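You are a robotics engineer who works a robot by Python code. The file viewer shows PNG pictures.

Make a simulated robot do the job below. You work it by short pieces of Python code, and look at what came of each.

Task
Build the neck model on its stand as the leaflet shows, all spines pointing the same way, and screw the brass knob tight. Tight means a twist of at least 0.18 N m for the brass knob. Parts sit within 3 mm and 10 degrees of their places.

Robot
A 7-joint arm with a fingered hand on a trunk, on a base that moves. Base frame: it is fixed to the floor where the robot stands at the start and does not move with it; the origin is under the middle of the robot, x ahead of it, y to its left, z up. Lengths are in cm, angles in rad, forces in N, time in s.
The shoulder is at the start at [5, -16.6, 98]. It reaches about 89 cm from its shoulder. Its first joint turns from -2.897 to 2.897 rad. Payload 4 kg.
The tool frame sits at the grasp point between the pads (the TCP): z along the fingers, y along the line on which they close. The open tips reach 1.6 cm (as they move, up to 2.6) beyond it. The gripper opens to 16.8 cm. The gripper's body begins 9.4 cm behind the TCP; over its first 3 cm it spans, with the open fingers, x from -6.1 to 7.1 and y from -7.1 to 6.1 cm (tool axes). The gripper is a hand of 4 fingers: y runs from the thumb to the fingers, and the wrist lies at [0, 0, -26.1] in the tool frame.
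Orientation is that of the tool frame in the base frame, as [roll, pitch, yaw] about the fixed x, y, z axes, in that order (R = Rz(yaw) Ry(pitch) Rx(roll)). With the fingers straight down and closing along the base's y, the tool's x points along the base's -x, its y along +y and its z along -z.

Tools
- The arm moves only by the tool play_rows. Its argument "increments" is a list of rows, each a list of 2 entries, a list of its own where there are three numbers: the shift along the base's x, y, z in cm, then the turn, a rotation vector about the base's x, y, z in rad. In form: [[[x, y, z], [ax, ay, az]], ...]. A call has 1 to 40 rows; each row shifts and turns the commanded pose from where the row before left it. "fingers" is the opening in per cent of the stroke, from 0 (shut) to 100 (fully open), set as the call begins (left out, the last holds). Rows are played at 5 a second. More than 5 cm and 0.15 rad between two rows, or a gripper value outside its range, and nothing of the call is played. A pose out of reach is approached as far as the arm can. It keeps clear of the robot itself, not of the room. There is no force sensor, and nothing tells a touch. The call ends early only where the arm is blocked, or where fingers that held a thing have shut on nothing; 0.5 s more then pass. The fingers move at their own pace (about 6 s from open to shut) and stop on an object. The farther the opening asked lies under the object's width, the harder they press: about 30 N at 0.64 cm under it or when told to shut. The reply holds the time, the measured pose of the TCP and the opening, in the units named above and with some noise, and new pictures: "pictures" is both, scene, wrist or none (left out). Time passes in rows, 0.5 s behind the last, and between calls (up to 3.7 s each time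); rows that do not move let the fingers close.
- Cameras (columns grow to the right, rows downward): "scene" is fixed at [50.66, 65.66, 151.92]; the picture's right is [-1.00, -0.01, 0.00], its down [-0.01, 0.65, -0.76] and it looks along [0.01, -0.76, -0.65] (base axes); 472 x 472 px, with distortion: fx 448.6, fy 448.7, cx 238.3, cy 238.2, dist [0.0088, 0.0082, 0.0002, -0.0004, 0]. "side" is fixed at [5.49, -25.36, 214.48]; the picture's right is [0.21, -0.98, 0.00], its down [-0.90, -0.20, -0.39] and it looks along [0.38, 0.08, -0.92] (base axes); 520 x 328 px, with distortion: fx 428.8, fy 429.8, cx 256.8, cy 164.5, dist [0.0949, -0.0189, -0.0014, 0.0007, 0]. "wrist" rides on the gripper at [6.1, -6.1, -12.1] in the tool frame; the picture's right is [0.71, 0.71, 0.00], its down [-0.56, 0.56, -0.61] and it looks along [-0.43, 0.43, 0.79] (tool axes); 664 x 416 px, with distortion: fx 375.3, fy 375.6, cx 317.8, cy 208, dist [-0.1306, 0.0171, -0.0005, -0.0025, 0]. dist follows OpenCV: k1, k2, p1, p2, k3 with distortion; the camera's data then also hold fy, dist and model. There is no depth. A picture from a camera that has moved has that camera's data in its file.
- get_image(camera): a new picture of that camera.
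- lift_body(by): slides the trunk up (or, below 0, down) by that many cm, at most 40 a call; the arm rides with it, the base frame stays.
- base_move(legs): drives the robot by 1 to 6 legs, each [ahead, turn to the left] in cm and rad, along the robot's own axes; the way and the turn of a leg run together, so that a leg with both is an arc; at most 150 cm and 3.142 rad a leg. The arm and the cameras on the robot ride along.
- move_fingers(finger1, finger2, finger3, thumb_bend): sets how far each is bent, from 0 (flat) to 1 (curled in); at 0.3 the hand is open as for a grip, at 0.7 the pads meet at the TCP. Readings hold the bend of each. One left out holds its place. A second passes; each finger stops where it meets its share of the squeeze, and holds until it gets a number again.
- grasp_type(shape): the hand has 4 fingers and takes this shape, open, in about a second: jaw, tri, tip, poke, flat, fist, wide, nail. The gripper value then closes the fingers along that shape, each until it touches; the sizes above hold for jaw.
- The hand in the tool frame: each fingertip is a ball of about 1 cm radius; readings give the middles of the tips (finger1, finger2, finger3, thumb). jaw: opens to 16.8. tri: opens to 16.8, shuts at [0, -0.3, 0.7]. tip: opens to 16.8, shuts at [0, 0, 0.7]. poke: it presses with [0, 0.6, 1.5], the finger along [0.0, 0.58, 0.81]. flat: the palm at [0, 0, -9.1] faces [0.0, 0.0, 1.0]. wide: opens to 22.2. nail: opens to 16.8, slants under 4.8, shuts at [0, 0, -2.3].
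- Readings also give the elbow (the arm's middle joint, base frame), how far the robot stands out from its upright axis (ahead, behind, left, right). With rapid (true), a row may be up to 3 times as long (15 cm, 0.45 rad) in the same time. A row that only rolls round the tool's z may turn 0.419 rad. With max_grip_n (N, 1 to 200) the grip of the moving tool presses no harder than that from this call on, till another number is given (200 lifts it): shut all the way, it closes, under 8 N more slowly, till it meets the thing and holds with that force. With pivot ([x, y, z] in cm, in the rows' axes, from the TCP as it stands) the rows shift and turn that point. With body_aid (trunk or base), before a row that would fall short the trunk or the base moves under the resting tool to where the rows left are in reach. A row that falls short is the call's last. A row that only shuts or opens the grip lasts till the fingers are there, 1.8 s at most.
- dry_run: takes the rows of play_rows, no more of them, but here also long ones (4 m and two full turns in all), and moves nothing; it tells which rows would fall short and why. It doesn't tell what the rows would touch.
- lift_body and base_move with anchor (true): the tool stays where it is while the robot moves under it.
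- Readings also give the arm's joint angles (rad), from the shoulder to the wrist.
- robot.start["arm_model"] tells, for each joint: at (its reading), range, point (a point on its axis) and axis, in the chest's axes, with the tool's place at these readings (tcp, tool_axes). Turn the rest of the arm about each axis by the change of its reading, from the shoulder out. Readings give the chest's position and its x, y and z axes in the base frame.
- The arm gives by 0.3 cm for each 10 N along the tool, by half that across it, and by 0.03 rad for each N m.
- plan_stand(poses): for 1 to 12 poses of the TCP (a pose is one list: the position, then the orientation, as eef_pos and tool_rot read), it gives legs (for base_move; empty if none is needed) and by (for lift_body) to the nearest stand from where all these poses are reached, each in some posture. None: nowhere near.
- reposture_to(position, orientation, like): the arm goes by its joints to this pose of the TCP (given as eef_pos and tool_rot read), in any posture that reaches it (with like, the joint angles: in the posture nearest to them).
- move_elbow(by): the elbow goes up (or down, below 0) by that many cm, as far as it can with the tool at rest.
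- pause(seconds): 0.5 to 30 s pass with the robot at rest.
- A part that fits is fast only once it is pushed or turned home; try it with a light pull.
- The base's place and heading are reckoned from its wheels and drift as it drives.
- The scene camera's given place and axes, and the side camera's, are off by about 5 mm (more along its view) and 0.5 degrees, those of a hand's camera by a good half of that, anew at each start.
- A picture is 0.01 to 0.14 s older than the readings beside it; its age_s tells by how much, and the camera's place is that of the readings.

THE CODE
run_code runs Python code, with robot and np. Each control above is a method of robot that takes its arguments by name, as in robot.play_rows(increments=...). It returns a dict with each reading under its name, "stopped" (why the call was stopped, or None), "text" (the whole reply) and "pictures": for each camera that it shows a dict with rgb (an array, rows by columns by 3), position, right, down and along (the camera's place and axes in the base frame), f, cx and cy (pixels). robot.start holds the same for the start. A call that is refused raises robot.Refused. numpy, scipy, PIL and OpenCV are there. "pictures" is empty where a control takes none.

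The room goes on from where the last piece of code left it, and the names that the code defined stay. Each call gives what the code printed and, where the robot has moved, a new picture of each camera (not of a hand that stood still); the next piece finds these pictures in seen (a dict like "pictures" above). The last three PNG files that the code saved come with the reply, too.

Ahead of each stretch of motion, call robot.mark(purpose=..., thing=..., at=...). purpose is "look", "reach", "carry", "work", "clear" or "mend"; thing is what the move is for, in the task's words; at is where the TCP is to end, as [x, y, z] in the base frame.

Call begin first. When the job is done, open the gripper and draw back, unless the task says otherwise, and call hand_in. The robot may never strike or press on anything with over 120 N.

Request:
begin()

```text
The code runs in /workdir/runs/start0.
time: 0.0
eef_pos: [24.35, -26.56, 109.39]
tool_rot: [-3.141, -0.002, 3.141]
grip_width: 16.79
shape: jaw
bend: [0.3, 0.3, 0.3, 0.3]
fingertips: [[9.25, 0.01, 0.72], [-0.03, 9.34, 0.65], [-9.33, -0.02, 0.71], [-0.05, -9.27, 0.7]]
joint angles: [1.63, -0.937, -0.353, 1.923, -0.674, 1.571, -1.588]
elbow: [0.54, -12.83, 131.77]
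trunk travel left (down, up): [-54.4, 4.6]
robot x, y, heading: [-0.12, 0.1, -0.001]
stands out: [34.9, 25.5, 26.7, 37.1]
chest position: [-0.0, -0.04, 105.94]
chest axes: [[1.0, 0.0, 0.0], [0.0, 1.0, 0.0001], [0.0, -0.0001, 1.0]]
at 0 s; pictures: scene, wrist, side
```

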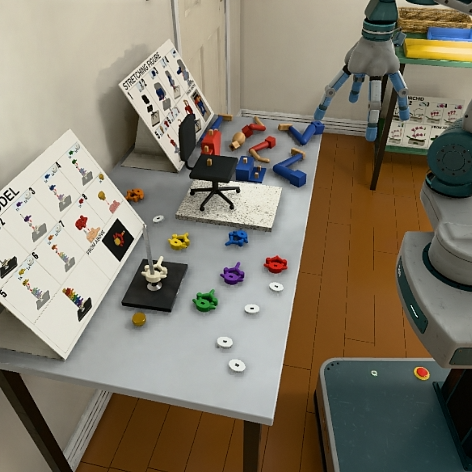

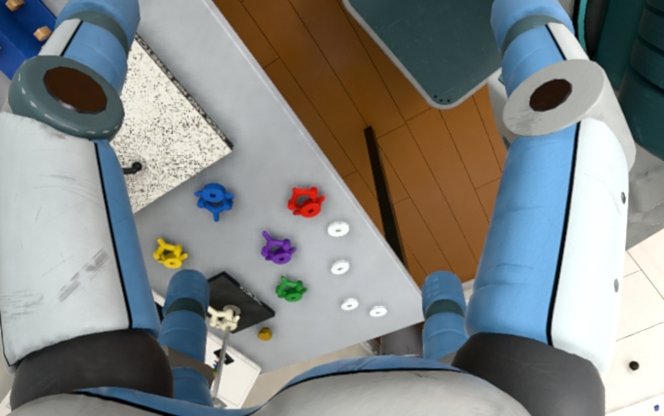

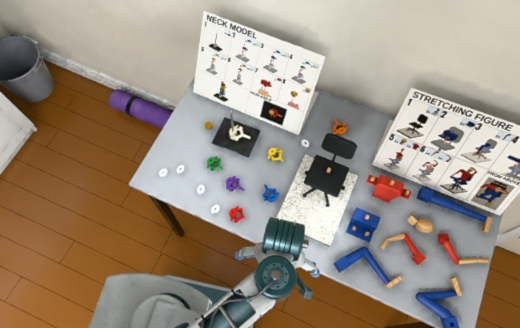

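```python
from PIL import Image
import cv2
print(robot.start.keys())
for k,v in robot.start.items():
    if k not in('pictures','text'): print(k,v)
P=robot.start['pictures']
for c in P:
    print(c,{k:v for k,v in P[c].items() if k!='rgb'})
def crop(p,box,s,name):
    im=Image.fromarray(p['rgb'] if isinstance(p,dict) else p).crop(box)
    im=im.resize((int(im.width*s),int(im.height*s)),Image.BICUBIC); im.save(name)
crop(P['side'],(180,0,340,140),7,'a.png')
crop(P['scene'],(0,120,160,370),5,'b.png')
crop(P['scene'],(100,170,310,390),5,'c.png')
```

```text
dict_keys(['stopped', 'text', 'time', 'eef_pos', 'tool_rot', 'grip_width', 'shape', 'bend', 'fingertips', 'joint angles', 'elbow', 'trunk travel left (down, up)', 'robot x, y, heading', 'stands out', 'chest position', 'chest axes', 'pictures', 'arm_model'])
stopped None
time 0.0
eef_pos [24.35, -26.56, 109.39]
tool_rot [-3.141, -0.002, 3.141]
grip_width 16.79
shape jaw
bend [0.3, 0.3, 0.3, 0.3]
fingertips [[9.25, 0.01, 0.72], [-0.03, 9.34, 0.65], [-9.33, -0.02, 0.71], [-0.05, -9.27, 0.7]]
joint angles [1.63, -0.937, -0.353, 1.923, -0.674, 1.571, -1.588]
elbow [0.54, -12.83, 131.77]
trunk travel left (down, up) [-54.4, 4.6]
robot x, y, heading [-0.12, 0.1, -0.001]
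stands out [34.9, 25.5, 26.7, 37.1]
chest position [-0.0, -0.04, 105.94]
chest axes [[1.0, 0.0, 0.0], [0.0, 1.0, 0.0001], [0.0, -0.0001, 1.0]]
arm_model {'at': [1.62979, -0.93742, -0.35186, 1.923, -0.67405, 1.57045, -1.58912], 'range': [[-2.86234, 2.86234], [-2.35619, 2.35619], [-1.46608, 2.05949], [0.03491, 2.56563], [-1.46608, 1.46608], [-2.00713, 2.00713], [-3.00197, 3.00197]], 'point': [[6.0, 0.0, -15.97], [5.03, -16.57, -7.97], [5.03, -16.57, 0.01], [0.67, -12.95, 25.87], [16.95, -26.45, 29.45], [24.44, -26.59, 29.45], [24.44, -26.59, 22.45]], 'axis': [[0.0, -0.0001, -1.0], [0.0, -0.0001, -1.0], [0.6383, 0.7698, -0.0001], [0.6383, 0.7698, -0.0001], [-0.0003, 0.0002, -1.0], [0.0183, 0.9998, 0.0002], [0.0, 0.0002, -1.0]], 'slides': [False, False, False, False, False, False, False], 'tcp': [24.44, -26.58, 3.37], 'tool_axes': [[-1.0, 0.0001, 0.0], [0.0001, 1.0, 0.0002], [0.0, 0.0002, -1.0]]}
scene {'position': array([ 50.66,  65.66, 151.92]), 'right': array([-0.9999, -0.0104,  0.    ]), 'down': array([-0.0068,  0.653 , -0.7574]), 'along': array([ 0.0079, -0.7573, -0.653 ]), 'f': 448.6, 'cx': 238.3, 'cy': 238.2, 'fy': 448.7, 'dist': array([ 0.0088,  0.0082,  0.0002, -0.0004,  0.    ]), 'model': 'radial', 'age_s': 0.08}
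wrist {'position': array([ 18.36, -32.73, 121.27]), 'right': array([-7.074e-01,  7.069e-01,  1.000e-04]), 'down': array([0.5572, 0.5576, 0.6152]), 'along': array([ 0.4348,  0.4353, -0.7883]), 'f': 375.3, 'cx': 317.8, 'cy': 208.0, 'fy': 375.6, 'dist': array([-0.1306,  0.0171, -0.0005, -0.0025,  0.    ]), 'model': 'radial', 'age_s': 0.044}
side {'position': array([  5.49, -25.36, 214.48]), 'right': array([ 0.2139, -0.9769,  0.    ]), 'down': array([-0.9009, -0.1973, -0.3865]), 'along': array([ 0.3776,  0.0827, -0.9223]), 'f': 428.8, 'cx': 256.8, 'cy': 164.5, 'fy': 429.8, 'dist': array([ 0.0949, -0.0189, -0.0014,  0.0007,  0.    ]), 'model': 'radial', 'age_s': 0.1}
at 0 s; pictures: a.png, b.png, c.png
```

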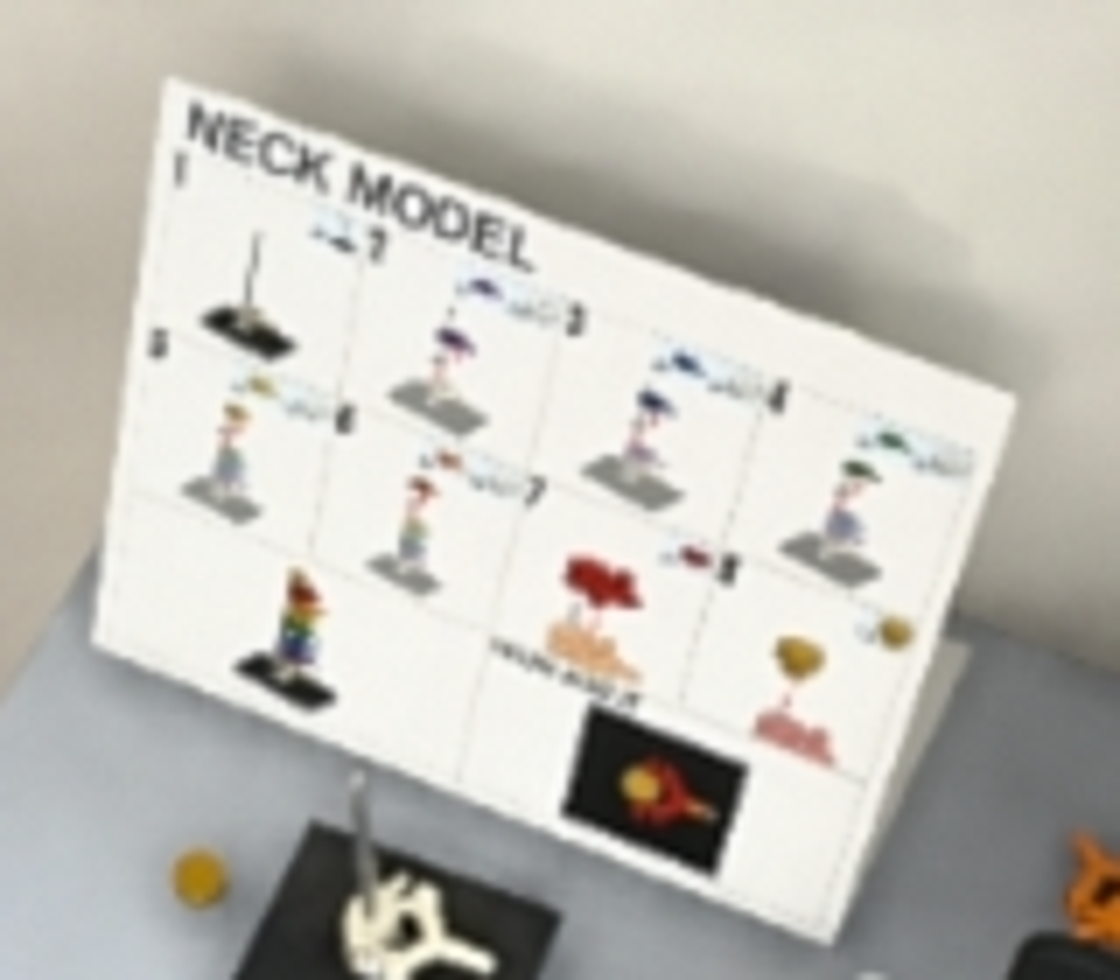

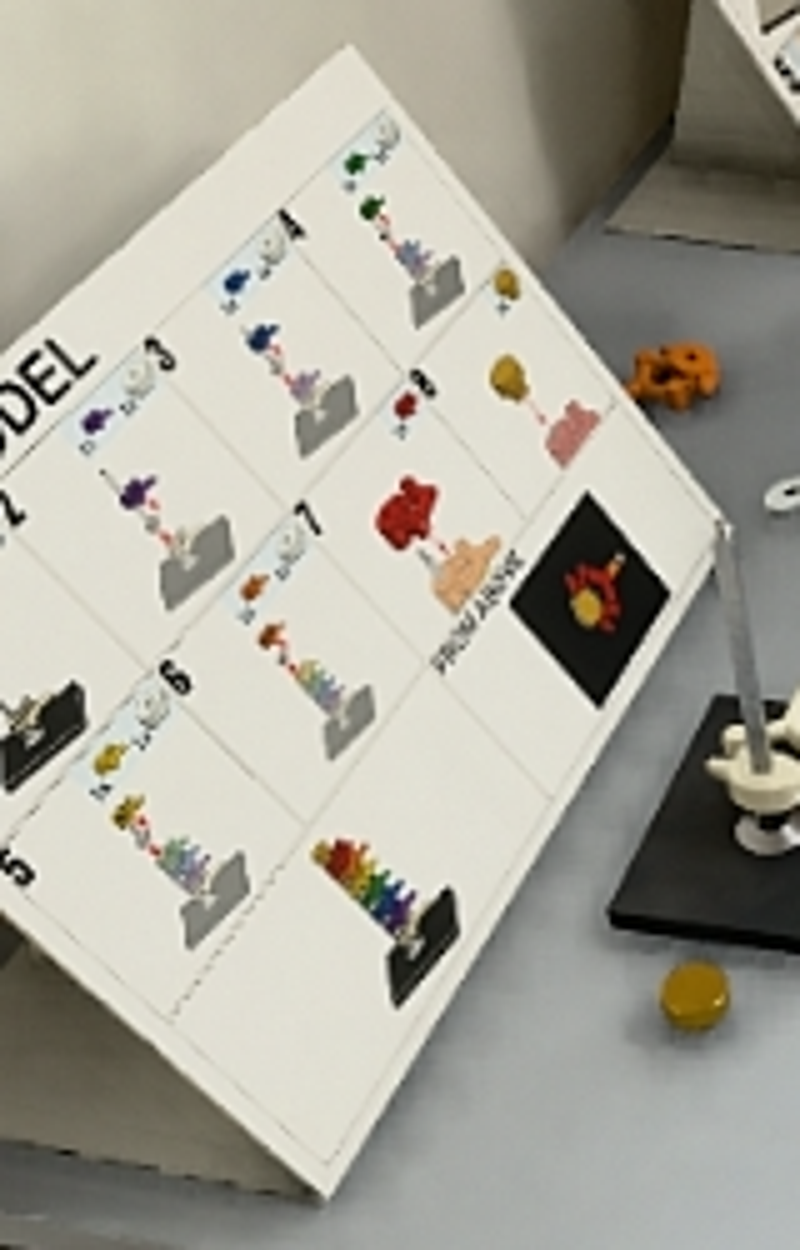

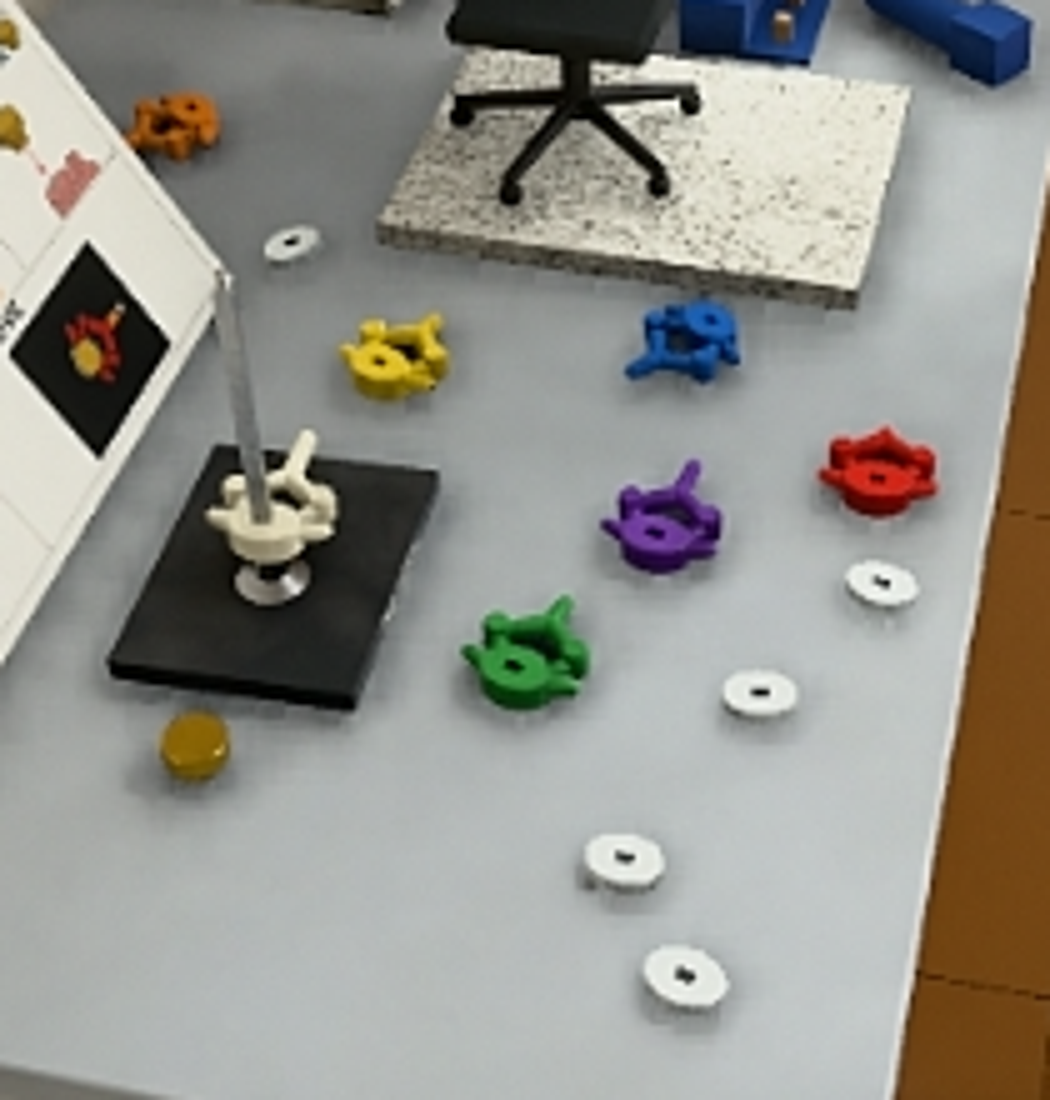

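```python
def avg(cam,n=8):
    ims=[]
    for i in range(n):
        r=robot.get_image(camera=cam); p=r['pictures'][cam]; ims.append(p['rgb'].astype(float))
    q=dict(p); q['rgb']=np.clip(np.mean(ims,0)+.5,0,255).astype(np.uint8); q['f32']=np.mean(ims,0); q['t']=r.get('time')
    return q
r=robot.get_image(camera='scene'); print(r['text'])
S0=avg('scene',10); D0=avg('side',10); W0=avg('wrist',6)
print(W0['t'])
crop(S0,(110,210,200,335),10,'a.png')
crop(D0,(150,100,360,235),6,'b.png')
crop(W0,(140,170,400,416),5,'c.png')
```

```text
taken
None
at 0 s; pictures: a.png, b.png, c.png
```

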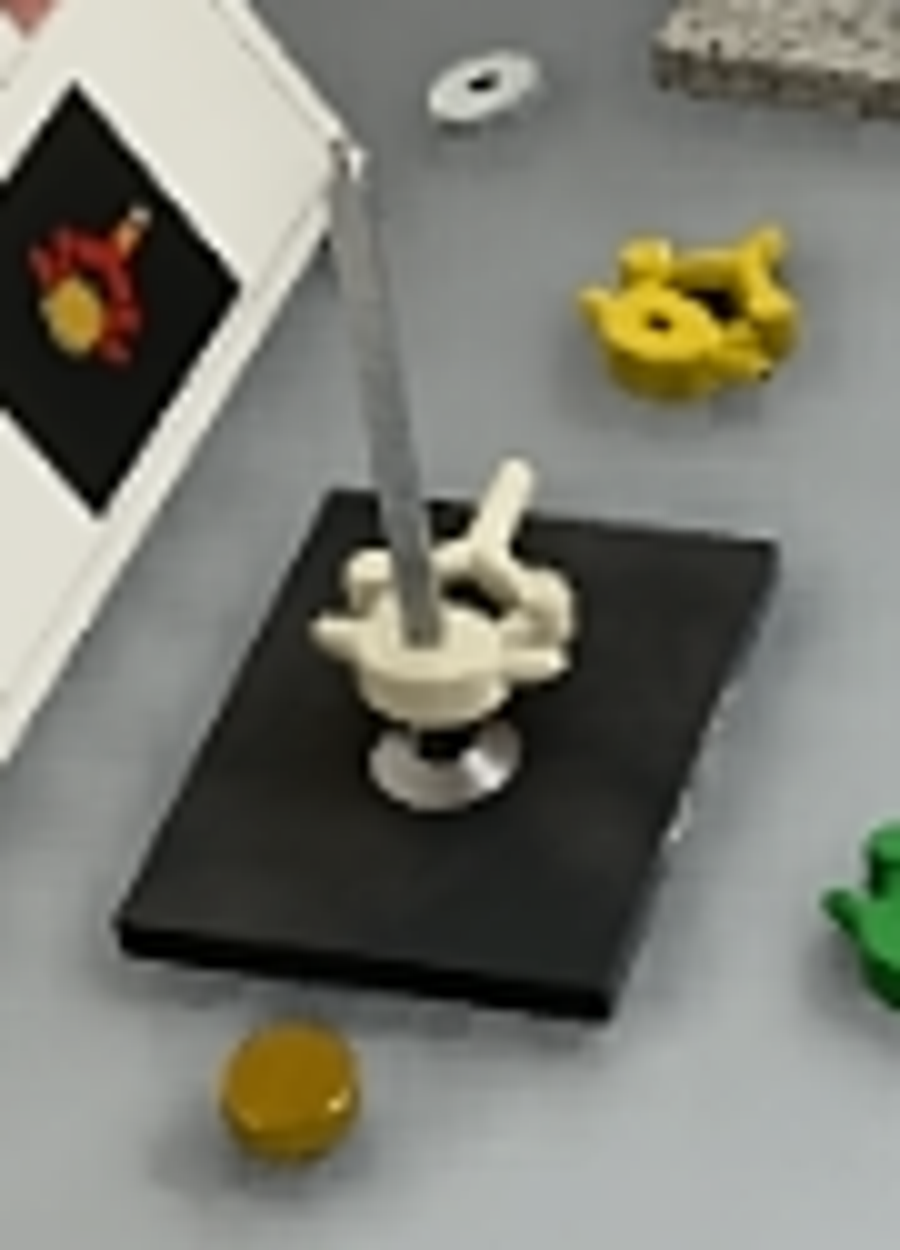

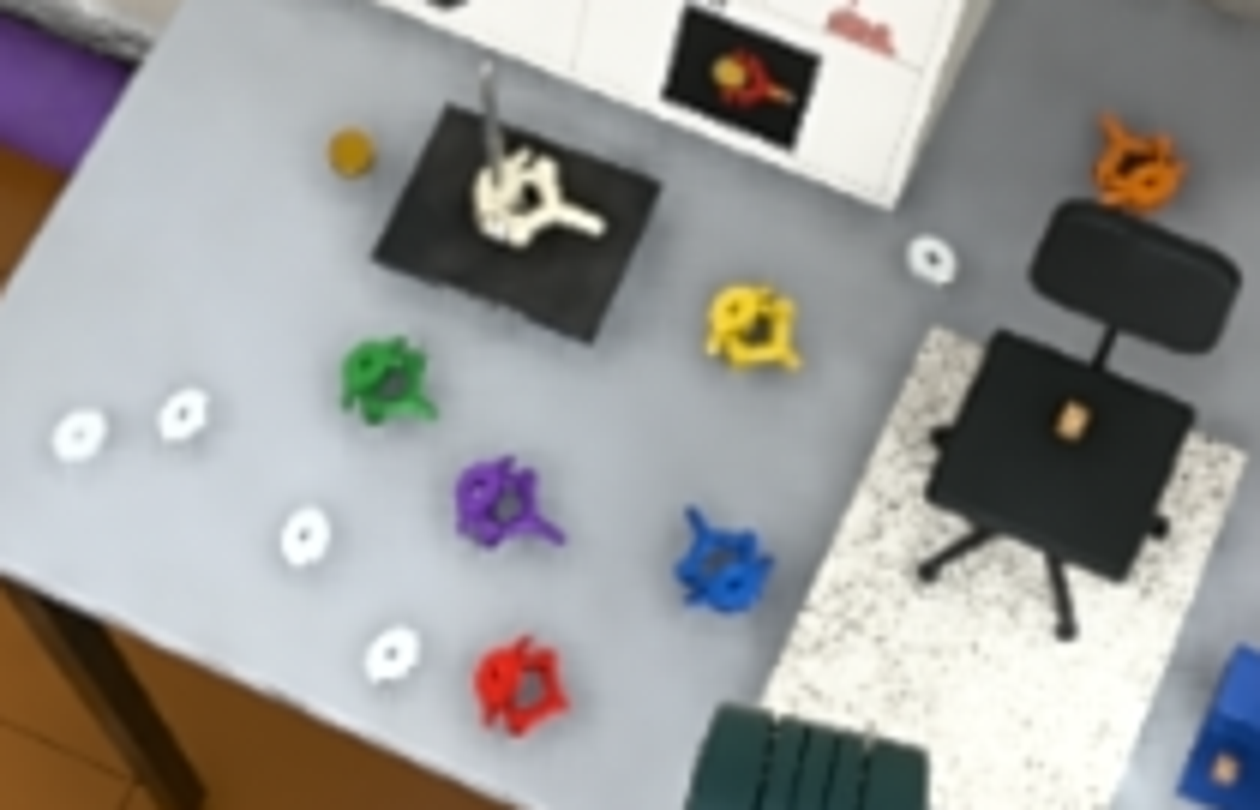

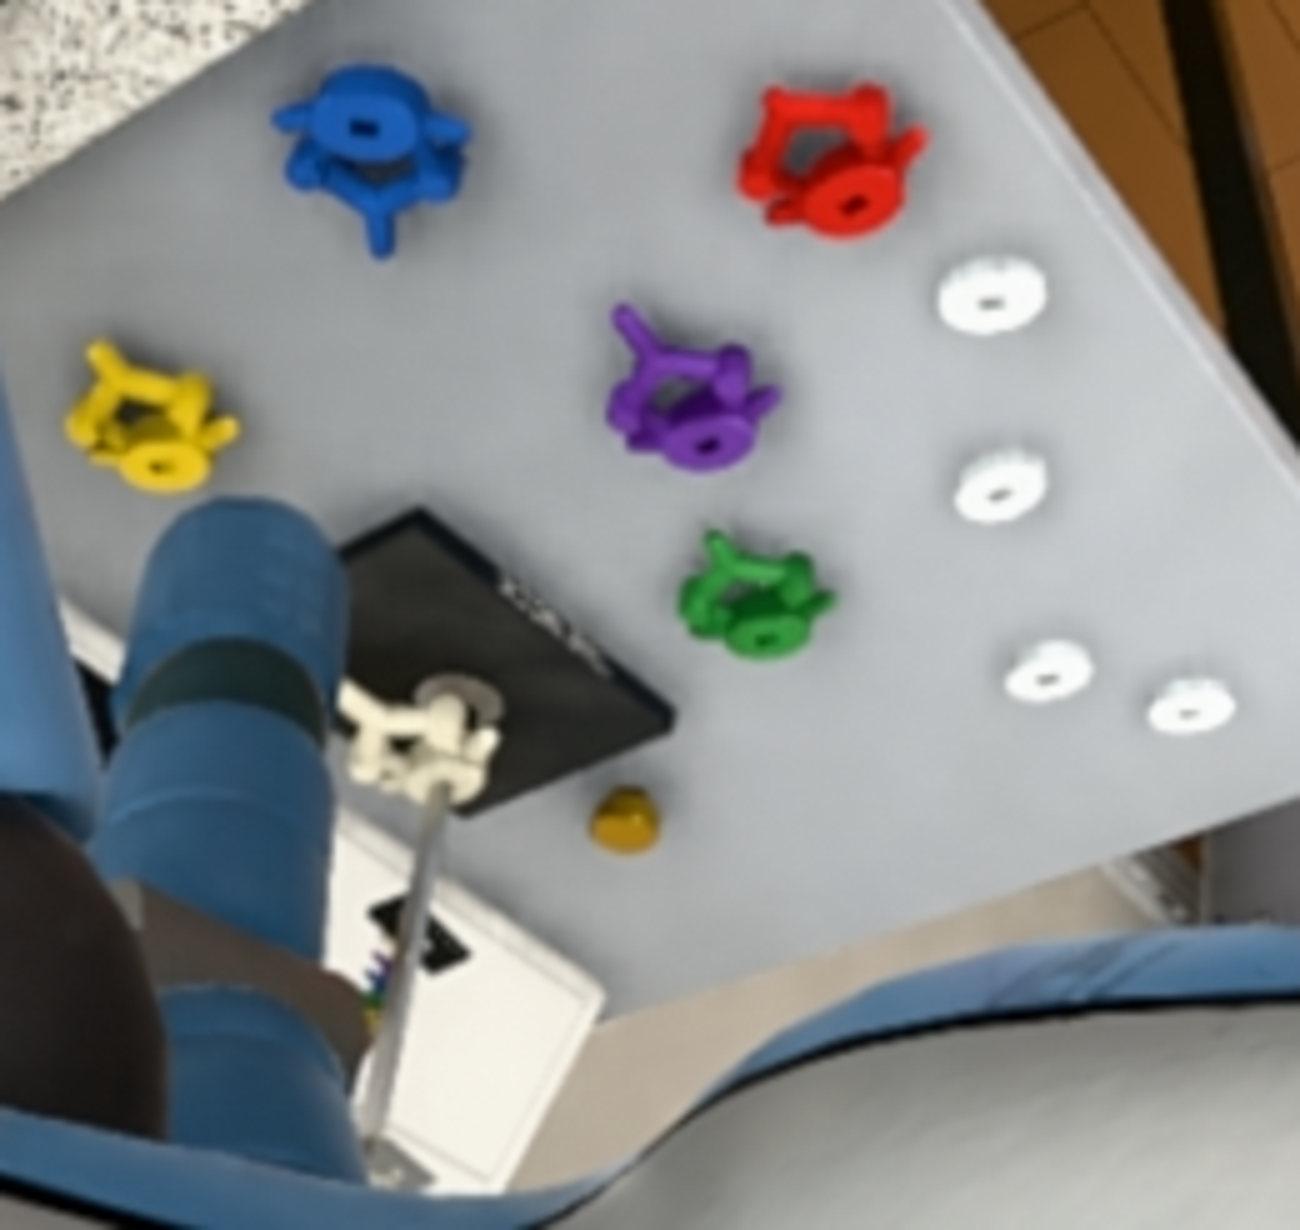

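```python
from scipy.spatial.transform import Rotation as Rot
from scipy.optimize import least_squares
np.set_printoptions(precision=3,suppress=True,linewidth=160)
def Kof(p): return np.array([[p['f'],0,p['cx']],[0,p.get('fy',p['f']),p['cy']],[0,0,1.]])
def Rof(p):
    M=np.array([p['right'],p['down'],p['along']],float); u,s,vt=np.linalg.svd(M); return u@vt
def ray(p,uv):
    x=cv2.undistortPointsIter(np.array([[uv]],float),Kof(p),np.array(p['dist'],float),None,None,(3,50,1e-9))[0,0] if hasattr(cv2,'undistortPointsIter') else cv2.undistortPoints(np.array([[uv]],float),Kof(p),np.array(p['dist'],float))[0,0]
    d=Rof(p).T@np.array([x[0],x[1],1]); return np.array(p['position'],float),d/np.linalg.norm(d)
def proj(p,X):
    X=np.asarray(X,float); sh=X.shape[:-1]
    Xc=(X.reshape(-1,3)-p['position'])@Rof(p).T
    x=Xc[:,0]/Xc[:,2]; y=Xc[:,1]/Xc[:,2]; k1,k2,p1,p2,k3=p['dist']; r2=x*x+y*y
    g=1+k1*r2+k2*r2*r2+k3*r2**3
    xd=x*g+2*p1*x*y+p2*(r2+2*x*x); yd=y*g+p1*(r2+2*y*y)+2*p2*x*y
    return np.stack([p['f']*xd+p['cx'],p['fy']*yd+p['cy']],-1).reshape(sh+(2,))
def onz(p,uv,z):
    o,d=ray(p,uv); return o+d*(z-o[2])/d[2]
def tri(obs):
    A=np.zeros((3,3));b=np.zeros(3)
    for p,uv in obs:
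        o,d=ray(p,uv); M=np.eye(3)-np.outer(d,d); A+=M; b+=M@o
    X=np.linalg.solve(A,b)
    return X,[np.round(proj(p,X)-uv,1) for p,uv in obs]
def un(box,s,uv): return np.array([box[0]+(uv[0]+.5)/s-.5,box[1]+(uv[1]+.5)/s-.5])
s_=lambda *uv: un((100,170),5,uv); d_=lambda *uv: un((150,100),6,uv); w_=lambda *uv: un((140,170),5,uv)
obs0={
'blue':(s_(710,319),d_(733,585),w_(364,127)),
'red':(s_(880,478),d_(497,686),w_(853,204)),
'purple':(s_(656,532),d_(478,492),w_(707,444)),
'green':(s_(513,665),d_(365,367),w_(767,638)),
'yellow':(s_(380,361),d_(734,308),w_(163,466)),
'dA':(s_(881,581),d_(391,654),w_(991,302)),
'dB':(s_(760,692),d_(304,536),w_(1000,494)),
'dC':(s_(625,857),d_(183,414),w_(1048,678)),
'dD':(s_(685,975),d_(79,434),w_(1189,712)),
'dE':(s_(291,241),d_(932,258),None),
'orange':(s_(190,105),d_(1148,181),None),
'knob':(s_(195,738),d_(351,152),w_(625,829)),
'tip':(s_(223,276),d_(486,66),None),
'rodbase':(s_(262,520),d_(497,180),w_(441,790)),
'c1':(s_(438,470),d_(593,340),w_(418,520)),
'c2':(s_(356,696),d_(373,256),w_(675,725)),
'c3':(s_(107,660),d_(448,103),w_(466,818)),
'c4':(s_(215,446),d_(662,184),None)}
for k,v in obs0.items():
    X,e=tri([(p,uv) for p,uv in zip((S0,D0,W0),v) if uv is not None]); print(k,X,e)
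# leaflet
b=lambda *uv: un((0,120),5,uv); a=lambda *uv: un((180,0),7,uv)
for n,(u,v) in dict(TR=(b(348,44),a(1016,399)),BR=(b(733,537),a(833,945)),BL=(b(328,1198),a(93,640))).items():
    print(n,tri([(S0,u),(D0,v)]))
```

```text
blue [ 50.732 -20.992  78.699] [array([-0. ,  0.3]), array([1.3, 0.1]), array([2.3, 1.6])]
red [42.633 -9.471 78.787] [array([0.5, 0.4]), array([ 1.2, -0.9]), array([2.5, 0.1])]
purple [53.116 -5.835 78.806] [array([-0. ,  0.4]), array([ 1.2, -0.2]), array([2.2, 0.8])]
green [59.062  2.242 78.841] [array([-0.2,  0.6]), array([1.3, 0. ]), array([1.9, 1. ])]
yellow [ 67.154 -17.693  78.675] [array([-0.4,  0.2]), array([1.3, 0.4]), array([2.3, 1.4])]
dA [42.991 -3.374 78.201] [array([-0. ,  0.7]), array([1.3, 0.1]), array([1.7, 1.5])]
dB [48.559  3.105 78.221] [array([-0.4,  0.6]), array([1.2, 0.2]), array([1.8, 1.2])]
dC [54.084 11.708 78.28 ] [array([-0.7,  0.8]), array([1.2, 0.4]), array([1.6, 1.3])]
dD [51.661 17.089 78.313] [array([-0.9,  0.8]), array([1.2, 0.4]), array([1.8, 1.1])]
dE [ 73.012 -27.878  78.229] [array([-0., -0.]), array([-0.,  0.])]
orange [ 80.322 -39.381  78.919] [array([0.1, 0. ]), array([ 0. , -0.1])]
knob [72.014  6.441 78.989] [array([-0.8,  0.6]), array([1.4, 0.5]), array([1.7, 1.3])]
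tip [69.959 -2.77  96.275] [array([-0.4, -0.2]), array([-0.1,  0.2])]
rodbase [70.368 -2.965 82.428] [array([-1.1, -0. ]), array([1.2, 0.6]), array([2.3, 0.9])]
c1 [ 63.496 -10.064  78.454] [array([-0.2,  0.6]), array([1.1, 0.4]), array([1.2, 1.6])]
c2 [65.831  3.648 78.489] [array([-1.1,  0.4]), array([1.1, 0.8]), array([1.5, 1.3])]
c3 [76.669  1.813 78.532] [array([-0.7,  0.5]), array([1.1, 0.5]), array([1.3, 1.2])]
c4 [ 74.13  -11.462  78.77 ] [array([0., 0.]), array([ 0., -0.])]
TR (array([ 90.415, -28.243, 103.842]), [array([-0.5, -0.3]), array([-0.1,  0.4])])
BR (array([ 75.888, -25.124,  77.391]), [array([-0.6, -0.3]), array([-0.1,  0.4])])
BL (array([84.393, 16.08 , 78.566]), [array([-1.3, -0.5]), array([-0.2,  0.7])])
at 0 s; pictures: none, as the robot has not moved
```

```python
def rect(p,O,ex,ey,w,h,ppc):
    uu,vv=np.meshgrid(np.arange(int(w*ppc))/ppc,np.arange(int(h*ppc))/ppc)
    X=np.asarray(O,float)+uu[...,None]*np.asarray(ex,float)+vv[...,None]*np.asarray(ey,float)
    m=proj(p,X).astype(np.float32)
    src=p['f32'].astype(np.float32) if 'f32' in p else p['rgb'].astype(np.float32)
    return np.clip(cv2.remap(src,m[...,0],m[...,1],cv2.INTER_CUBIC),0,255).astype(np.uint8)
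TR=np.array([90.415,-28.243,103.842]);BR=np.array([75.888,-25.124,77.6]);BL=np.array([84.6,16.08,77.9])
ex=BR-BL;w=np.linalg.norm(ex);ex/=w; ey=BR-TR;h=np.linalg.norm(ey);ey/=h
Image.fromarray(rect(S0,BL-ey*h,ex,ey,w,h,34)).save('a.png')
Image.fromarray(rect(D0,BL-ey*h,ex,ey,w,h,34)).save('b.png')
def top(p,c,size=8,ppc=40):
    # picture: up = +x, right = -y
    return rect(p,[c[0]+size/2,c[1]+size/2,c[2]],[0,-1,0],[-1,0,0],size,size,ppc)
rows=[]
for p,i in ((S0,0),(W0,2),(D0,1)):
    rows.append(np.hstack([top(p,onz(p,obs0[k][i],78.2),6,45) if obs0[k][i] is not None else np.zeros((270,270,3),np.uint8) for k in ('dA','dB','dC','dD','dE')]))
Image.fromarray(np.vstack(rows)).save('c.png')
```

```text
at 0 s; pictures: a.png, b.png, c.png
```

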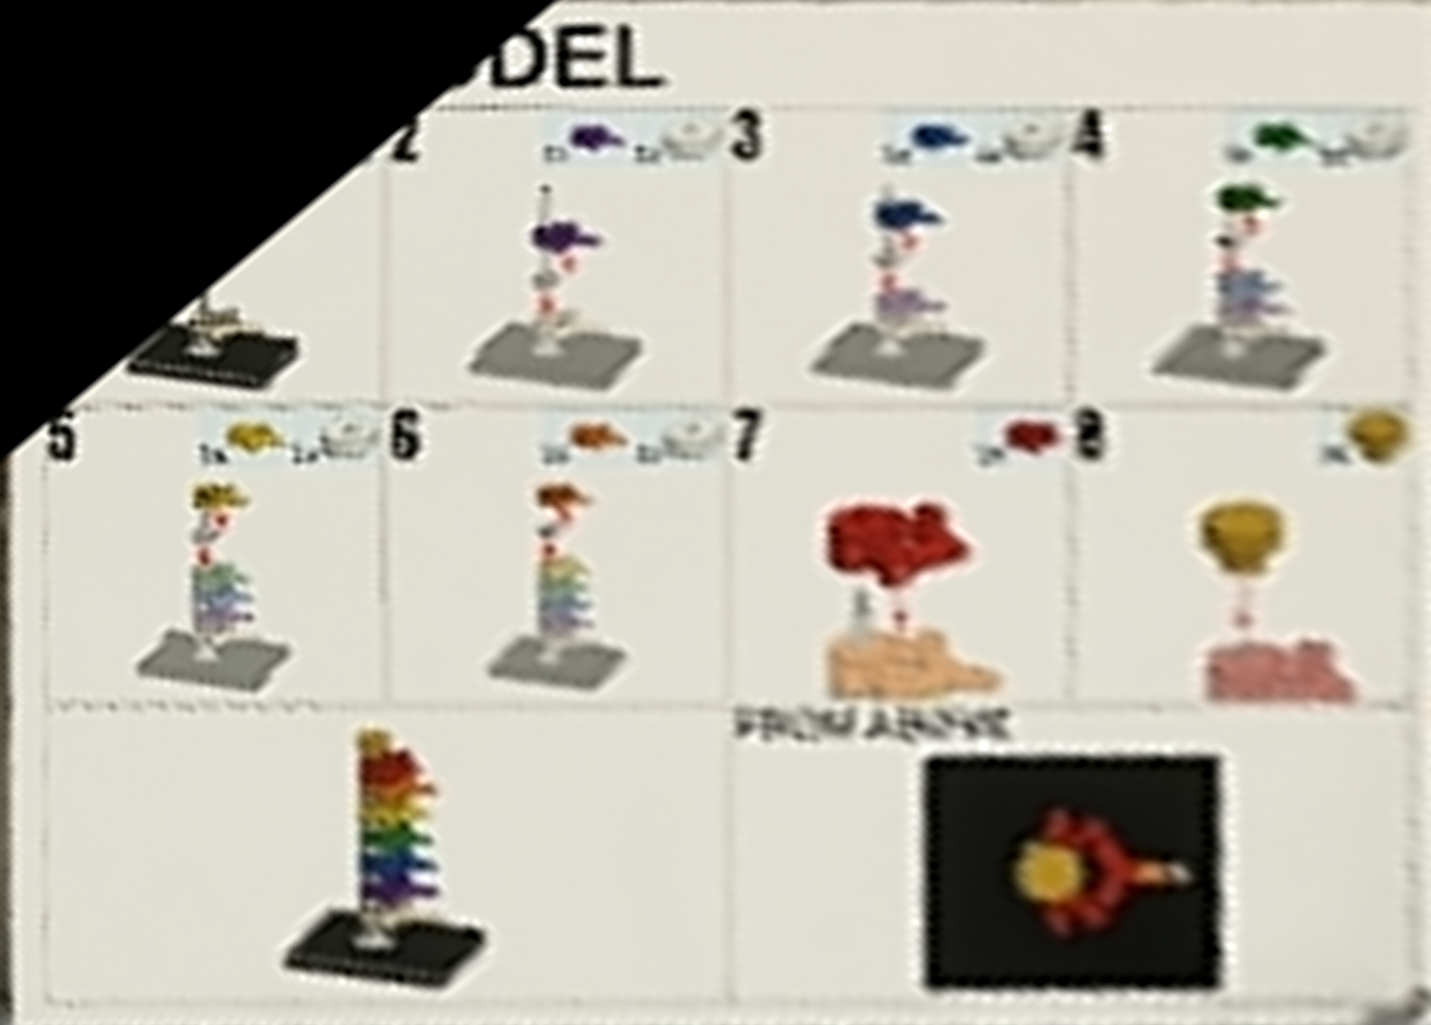

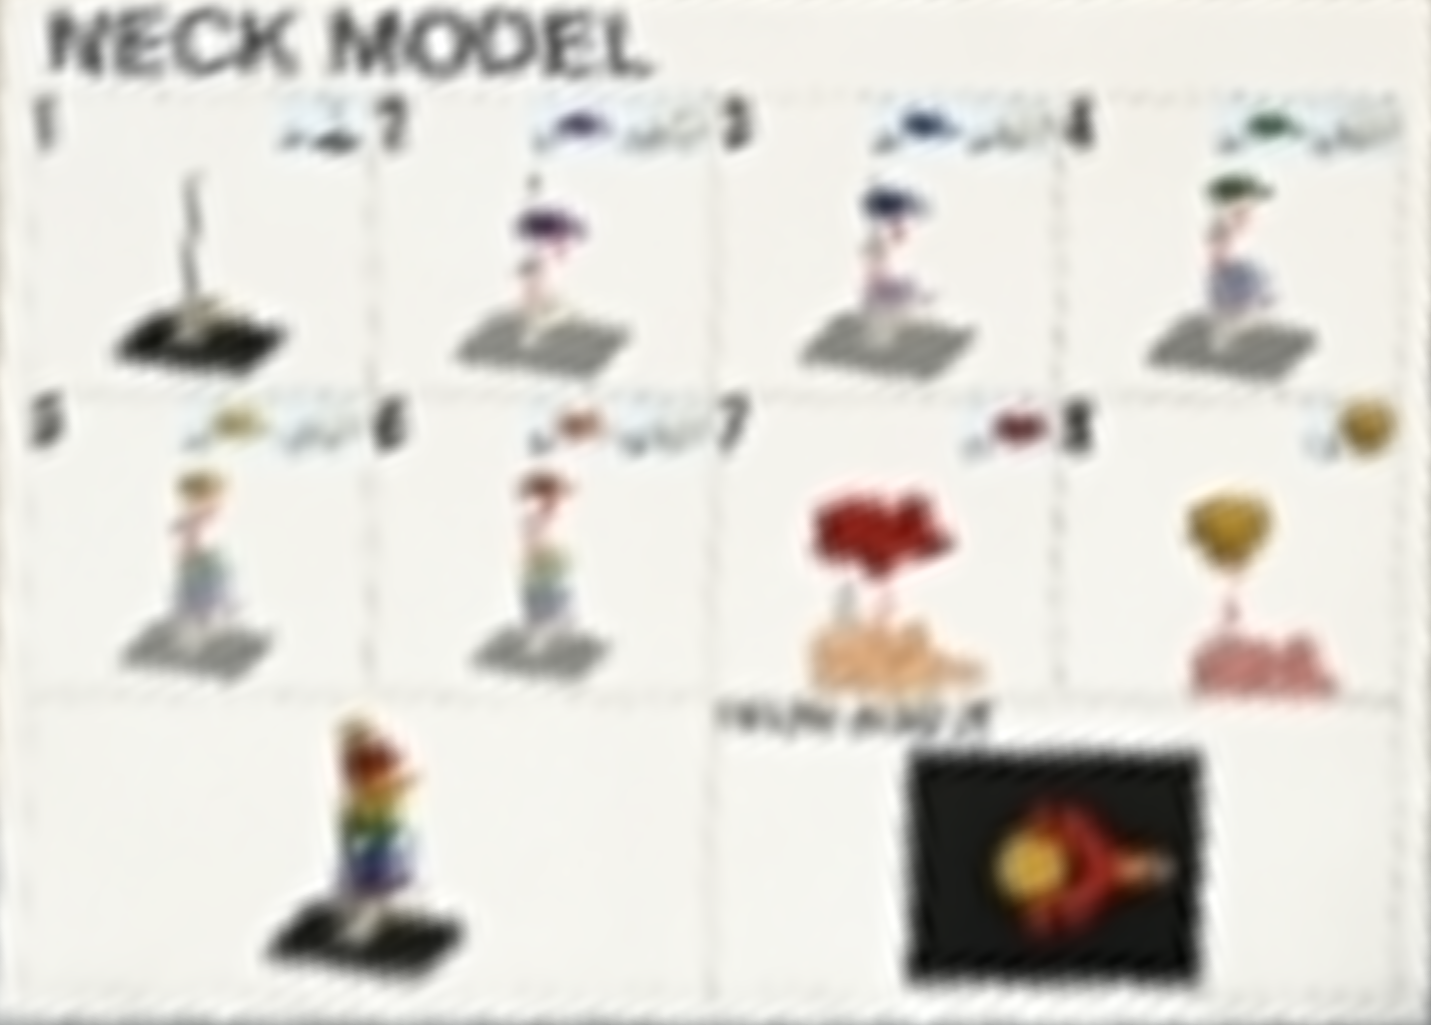

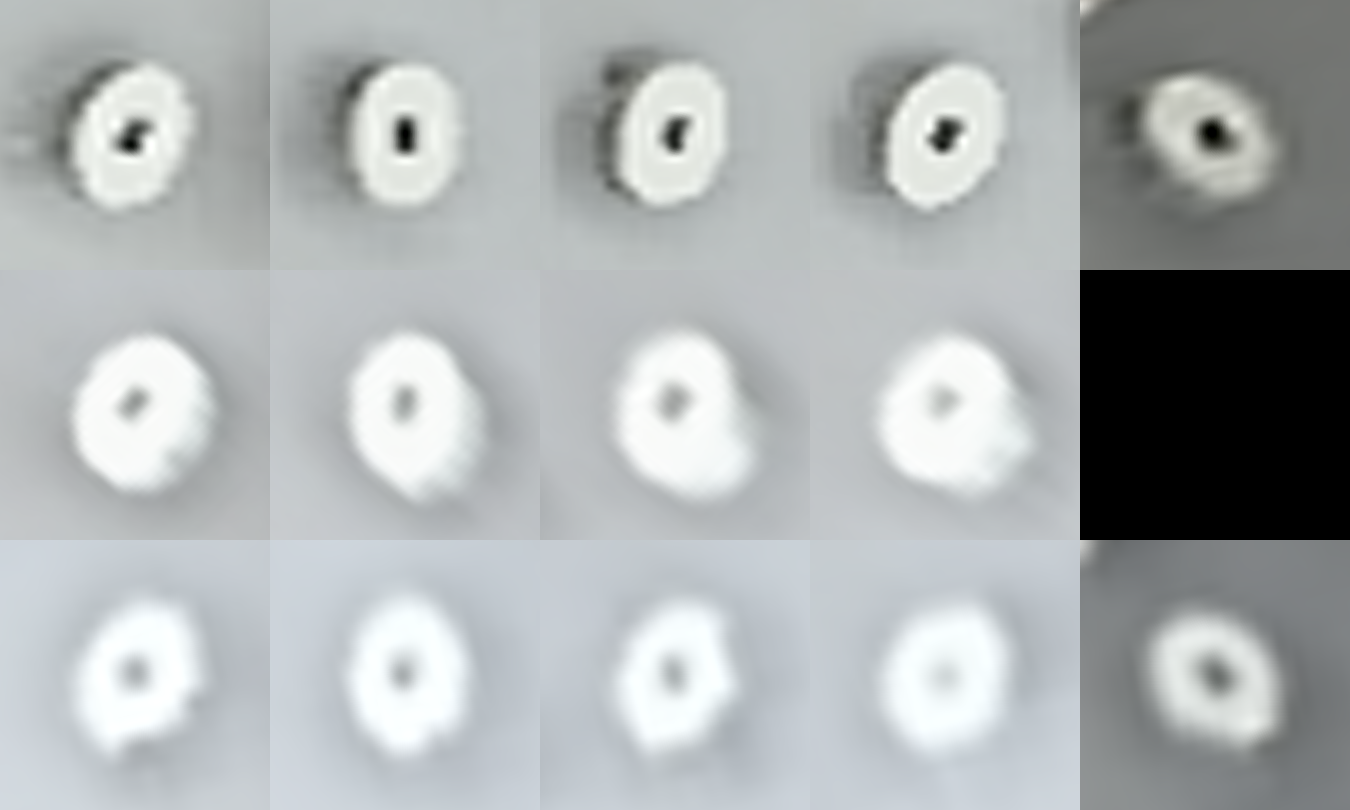

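```python
for i in range(4):
    r=robot.get_image(camera='wrist'); p=r['pictures']['wrist']; print([k for k in r],p['position'],p['along'],p['right'],p['age_s'])
rows=[]
for p,i in ((S0,0),(W0,2),(D0,1)):
    rows.append(np.hstack([top(p,onz(p,obs0[k][i],78.8),12,22) if obs0[k][i] is not None else np.zeros((264,264,3),np.uint8) for k in ('purple','blue','green','yellow','orange','red')]))
Image.fromarray(np.vstack(rows)).save('a.png')
R0=np.diag([-1.,1,-1])
def RA(A): return Rot.from_euler('z',A-225,degrees=True).as_matrix()@R0   # A: azimuth of the hand camera seen from the TCP
def rpy(R): return list(Rot.from_matrix(R).as_euler('xyz'))
def pose(X,A): return [float(x) for x in X]+[float(x) for x in rpy(RA(A))]
ps=[pose([51.7,17.1,79],55),pose([43,-3.4,79],55),pose([42.6,-10.5,79],90),pose([81,-39,79],205),pose([73,-27.9,79],135),pose([72,6.4,79],170),pose([70,-3.8,102],80),pose([70,-3.8,86],80),pose([51,-20,79],225),pose([67,-18,79],50)]
print(robot.plan_stand(poses=ps)['text'])
print(robot.plan_stand(poses=ps[:3]+ps[5:])['text'])
crop(S0,(100,90,340,250),5,'b.png')
crop(D0,(60,150,360,328),4,'c.png')
```

```text
['stopped', 'text', 'taken', 'pictures'] [ 18.36 -32.73 121.27] [ 0.435  0.435 -0.788] [-0.707  0.707  0.   ] 0.044
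['stopped', 'text', 'taken', 'pictures'] [ 18.36 -32.73 121.27] [ 0.435  0.435 -0.788] [-0.707  0.707  0.   ] 0.044
['stopped', 'text', 'taken', 'pictures'] [ 18.36 -32.73 121.27] [ 0.435  0.435 -0.788] [-0.707  0.707  0.   ] 0.044
['stopped', 'text', 'taken', 'pictures'] [ 18.36 -32.73 121.27] [ 0.435  0.435 -0.788] [-0.707  0.707  0.   ] 0.044
legs: [[0.0, -0.983], [27.04, 0.0], [0.0, 2.03]]
by: 0.0
legs: [[0.0, 0.464], [16.77, 0.0], [0.0, -0.202]]
by: 0.0
at 0 s; pictures: scene, wrist, side, a.png, b.png, c.png
```

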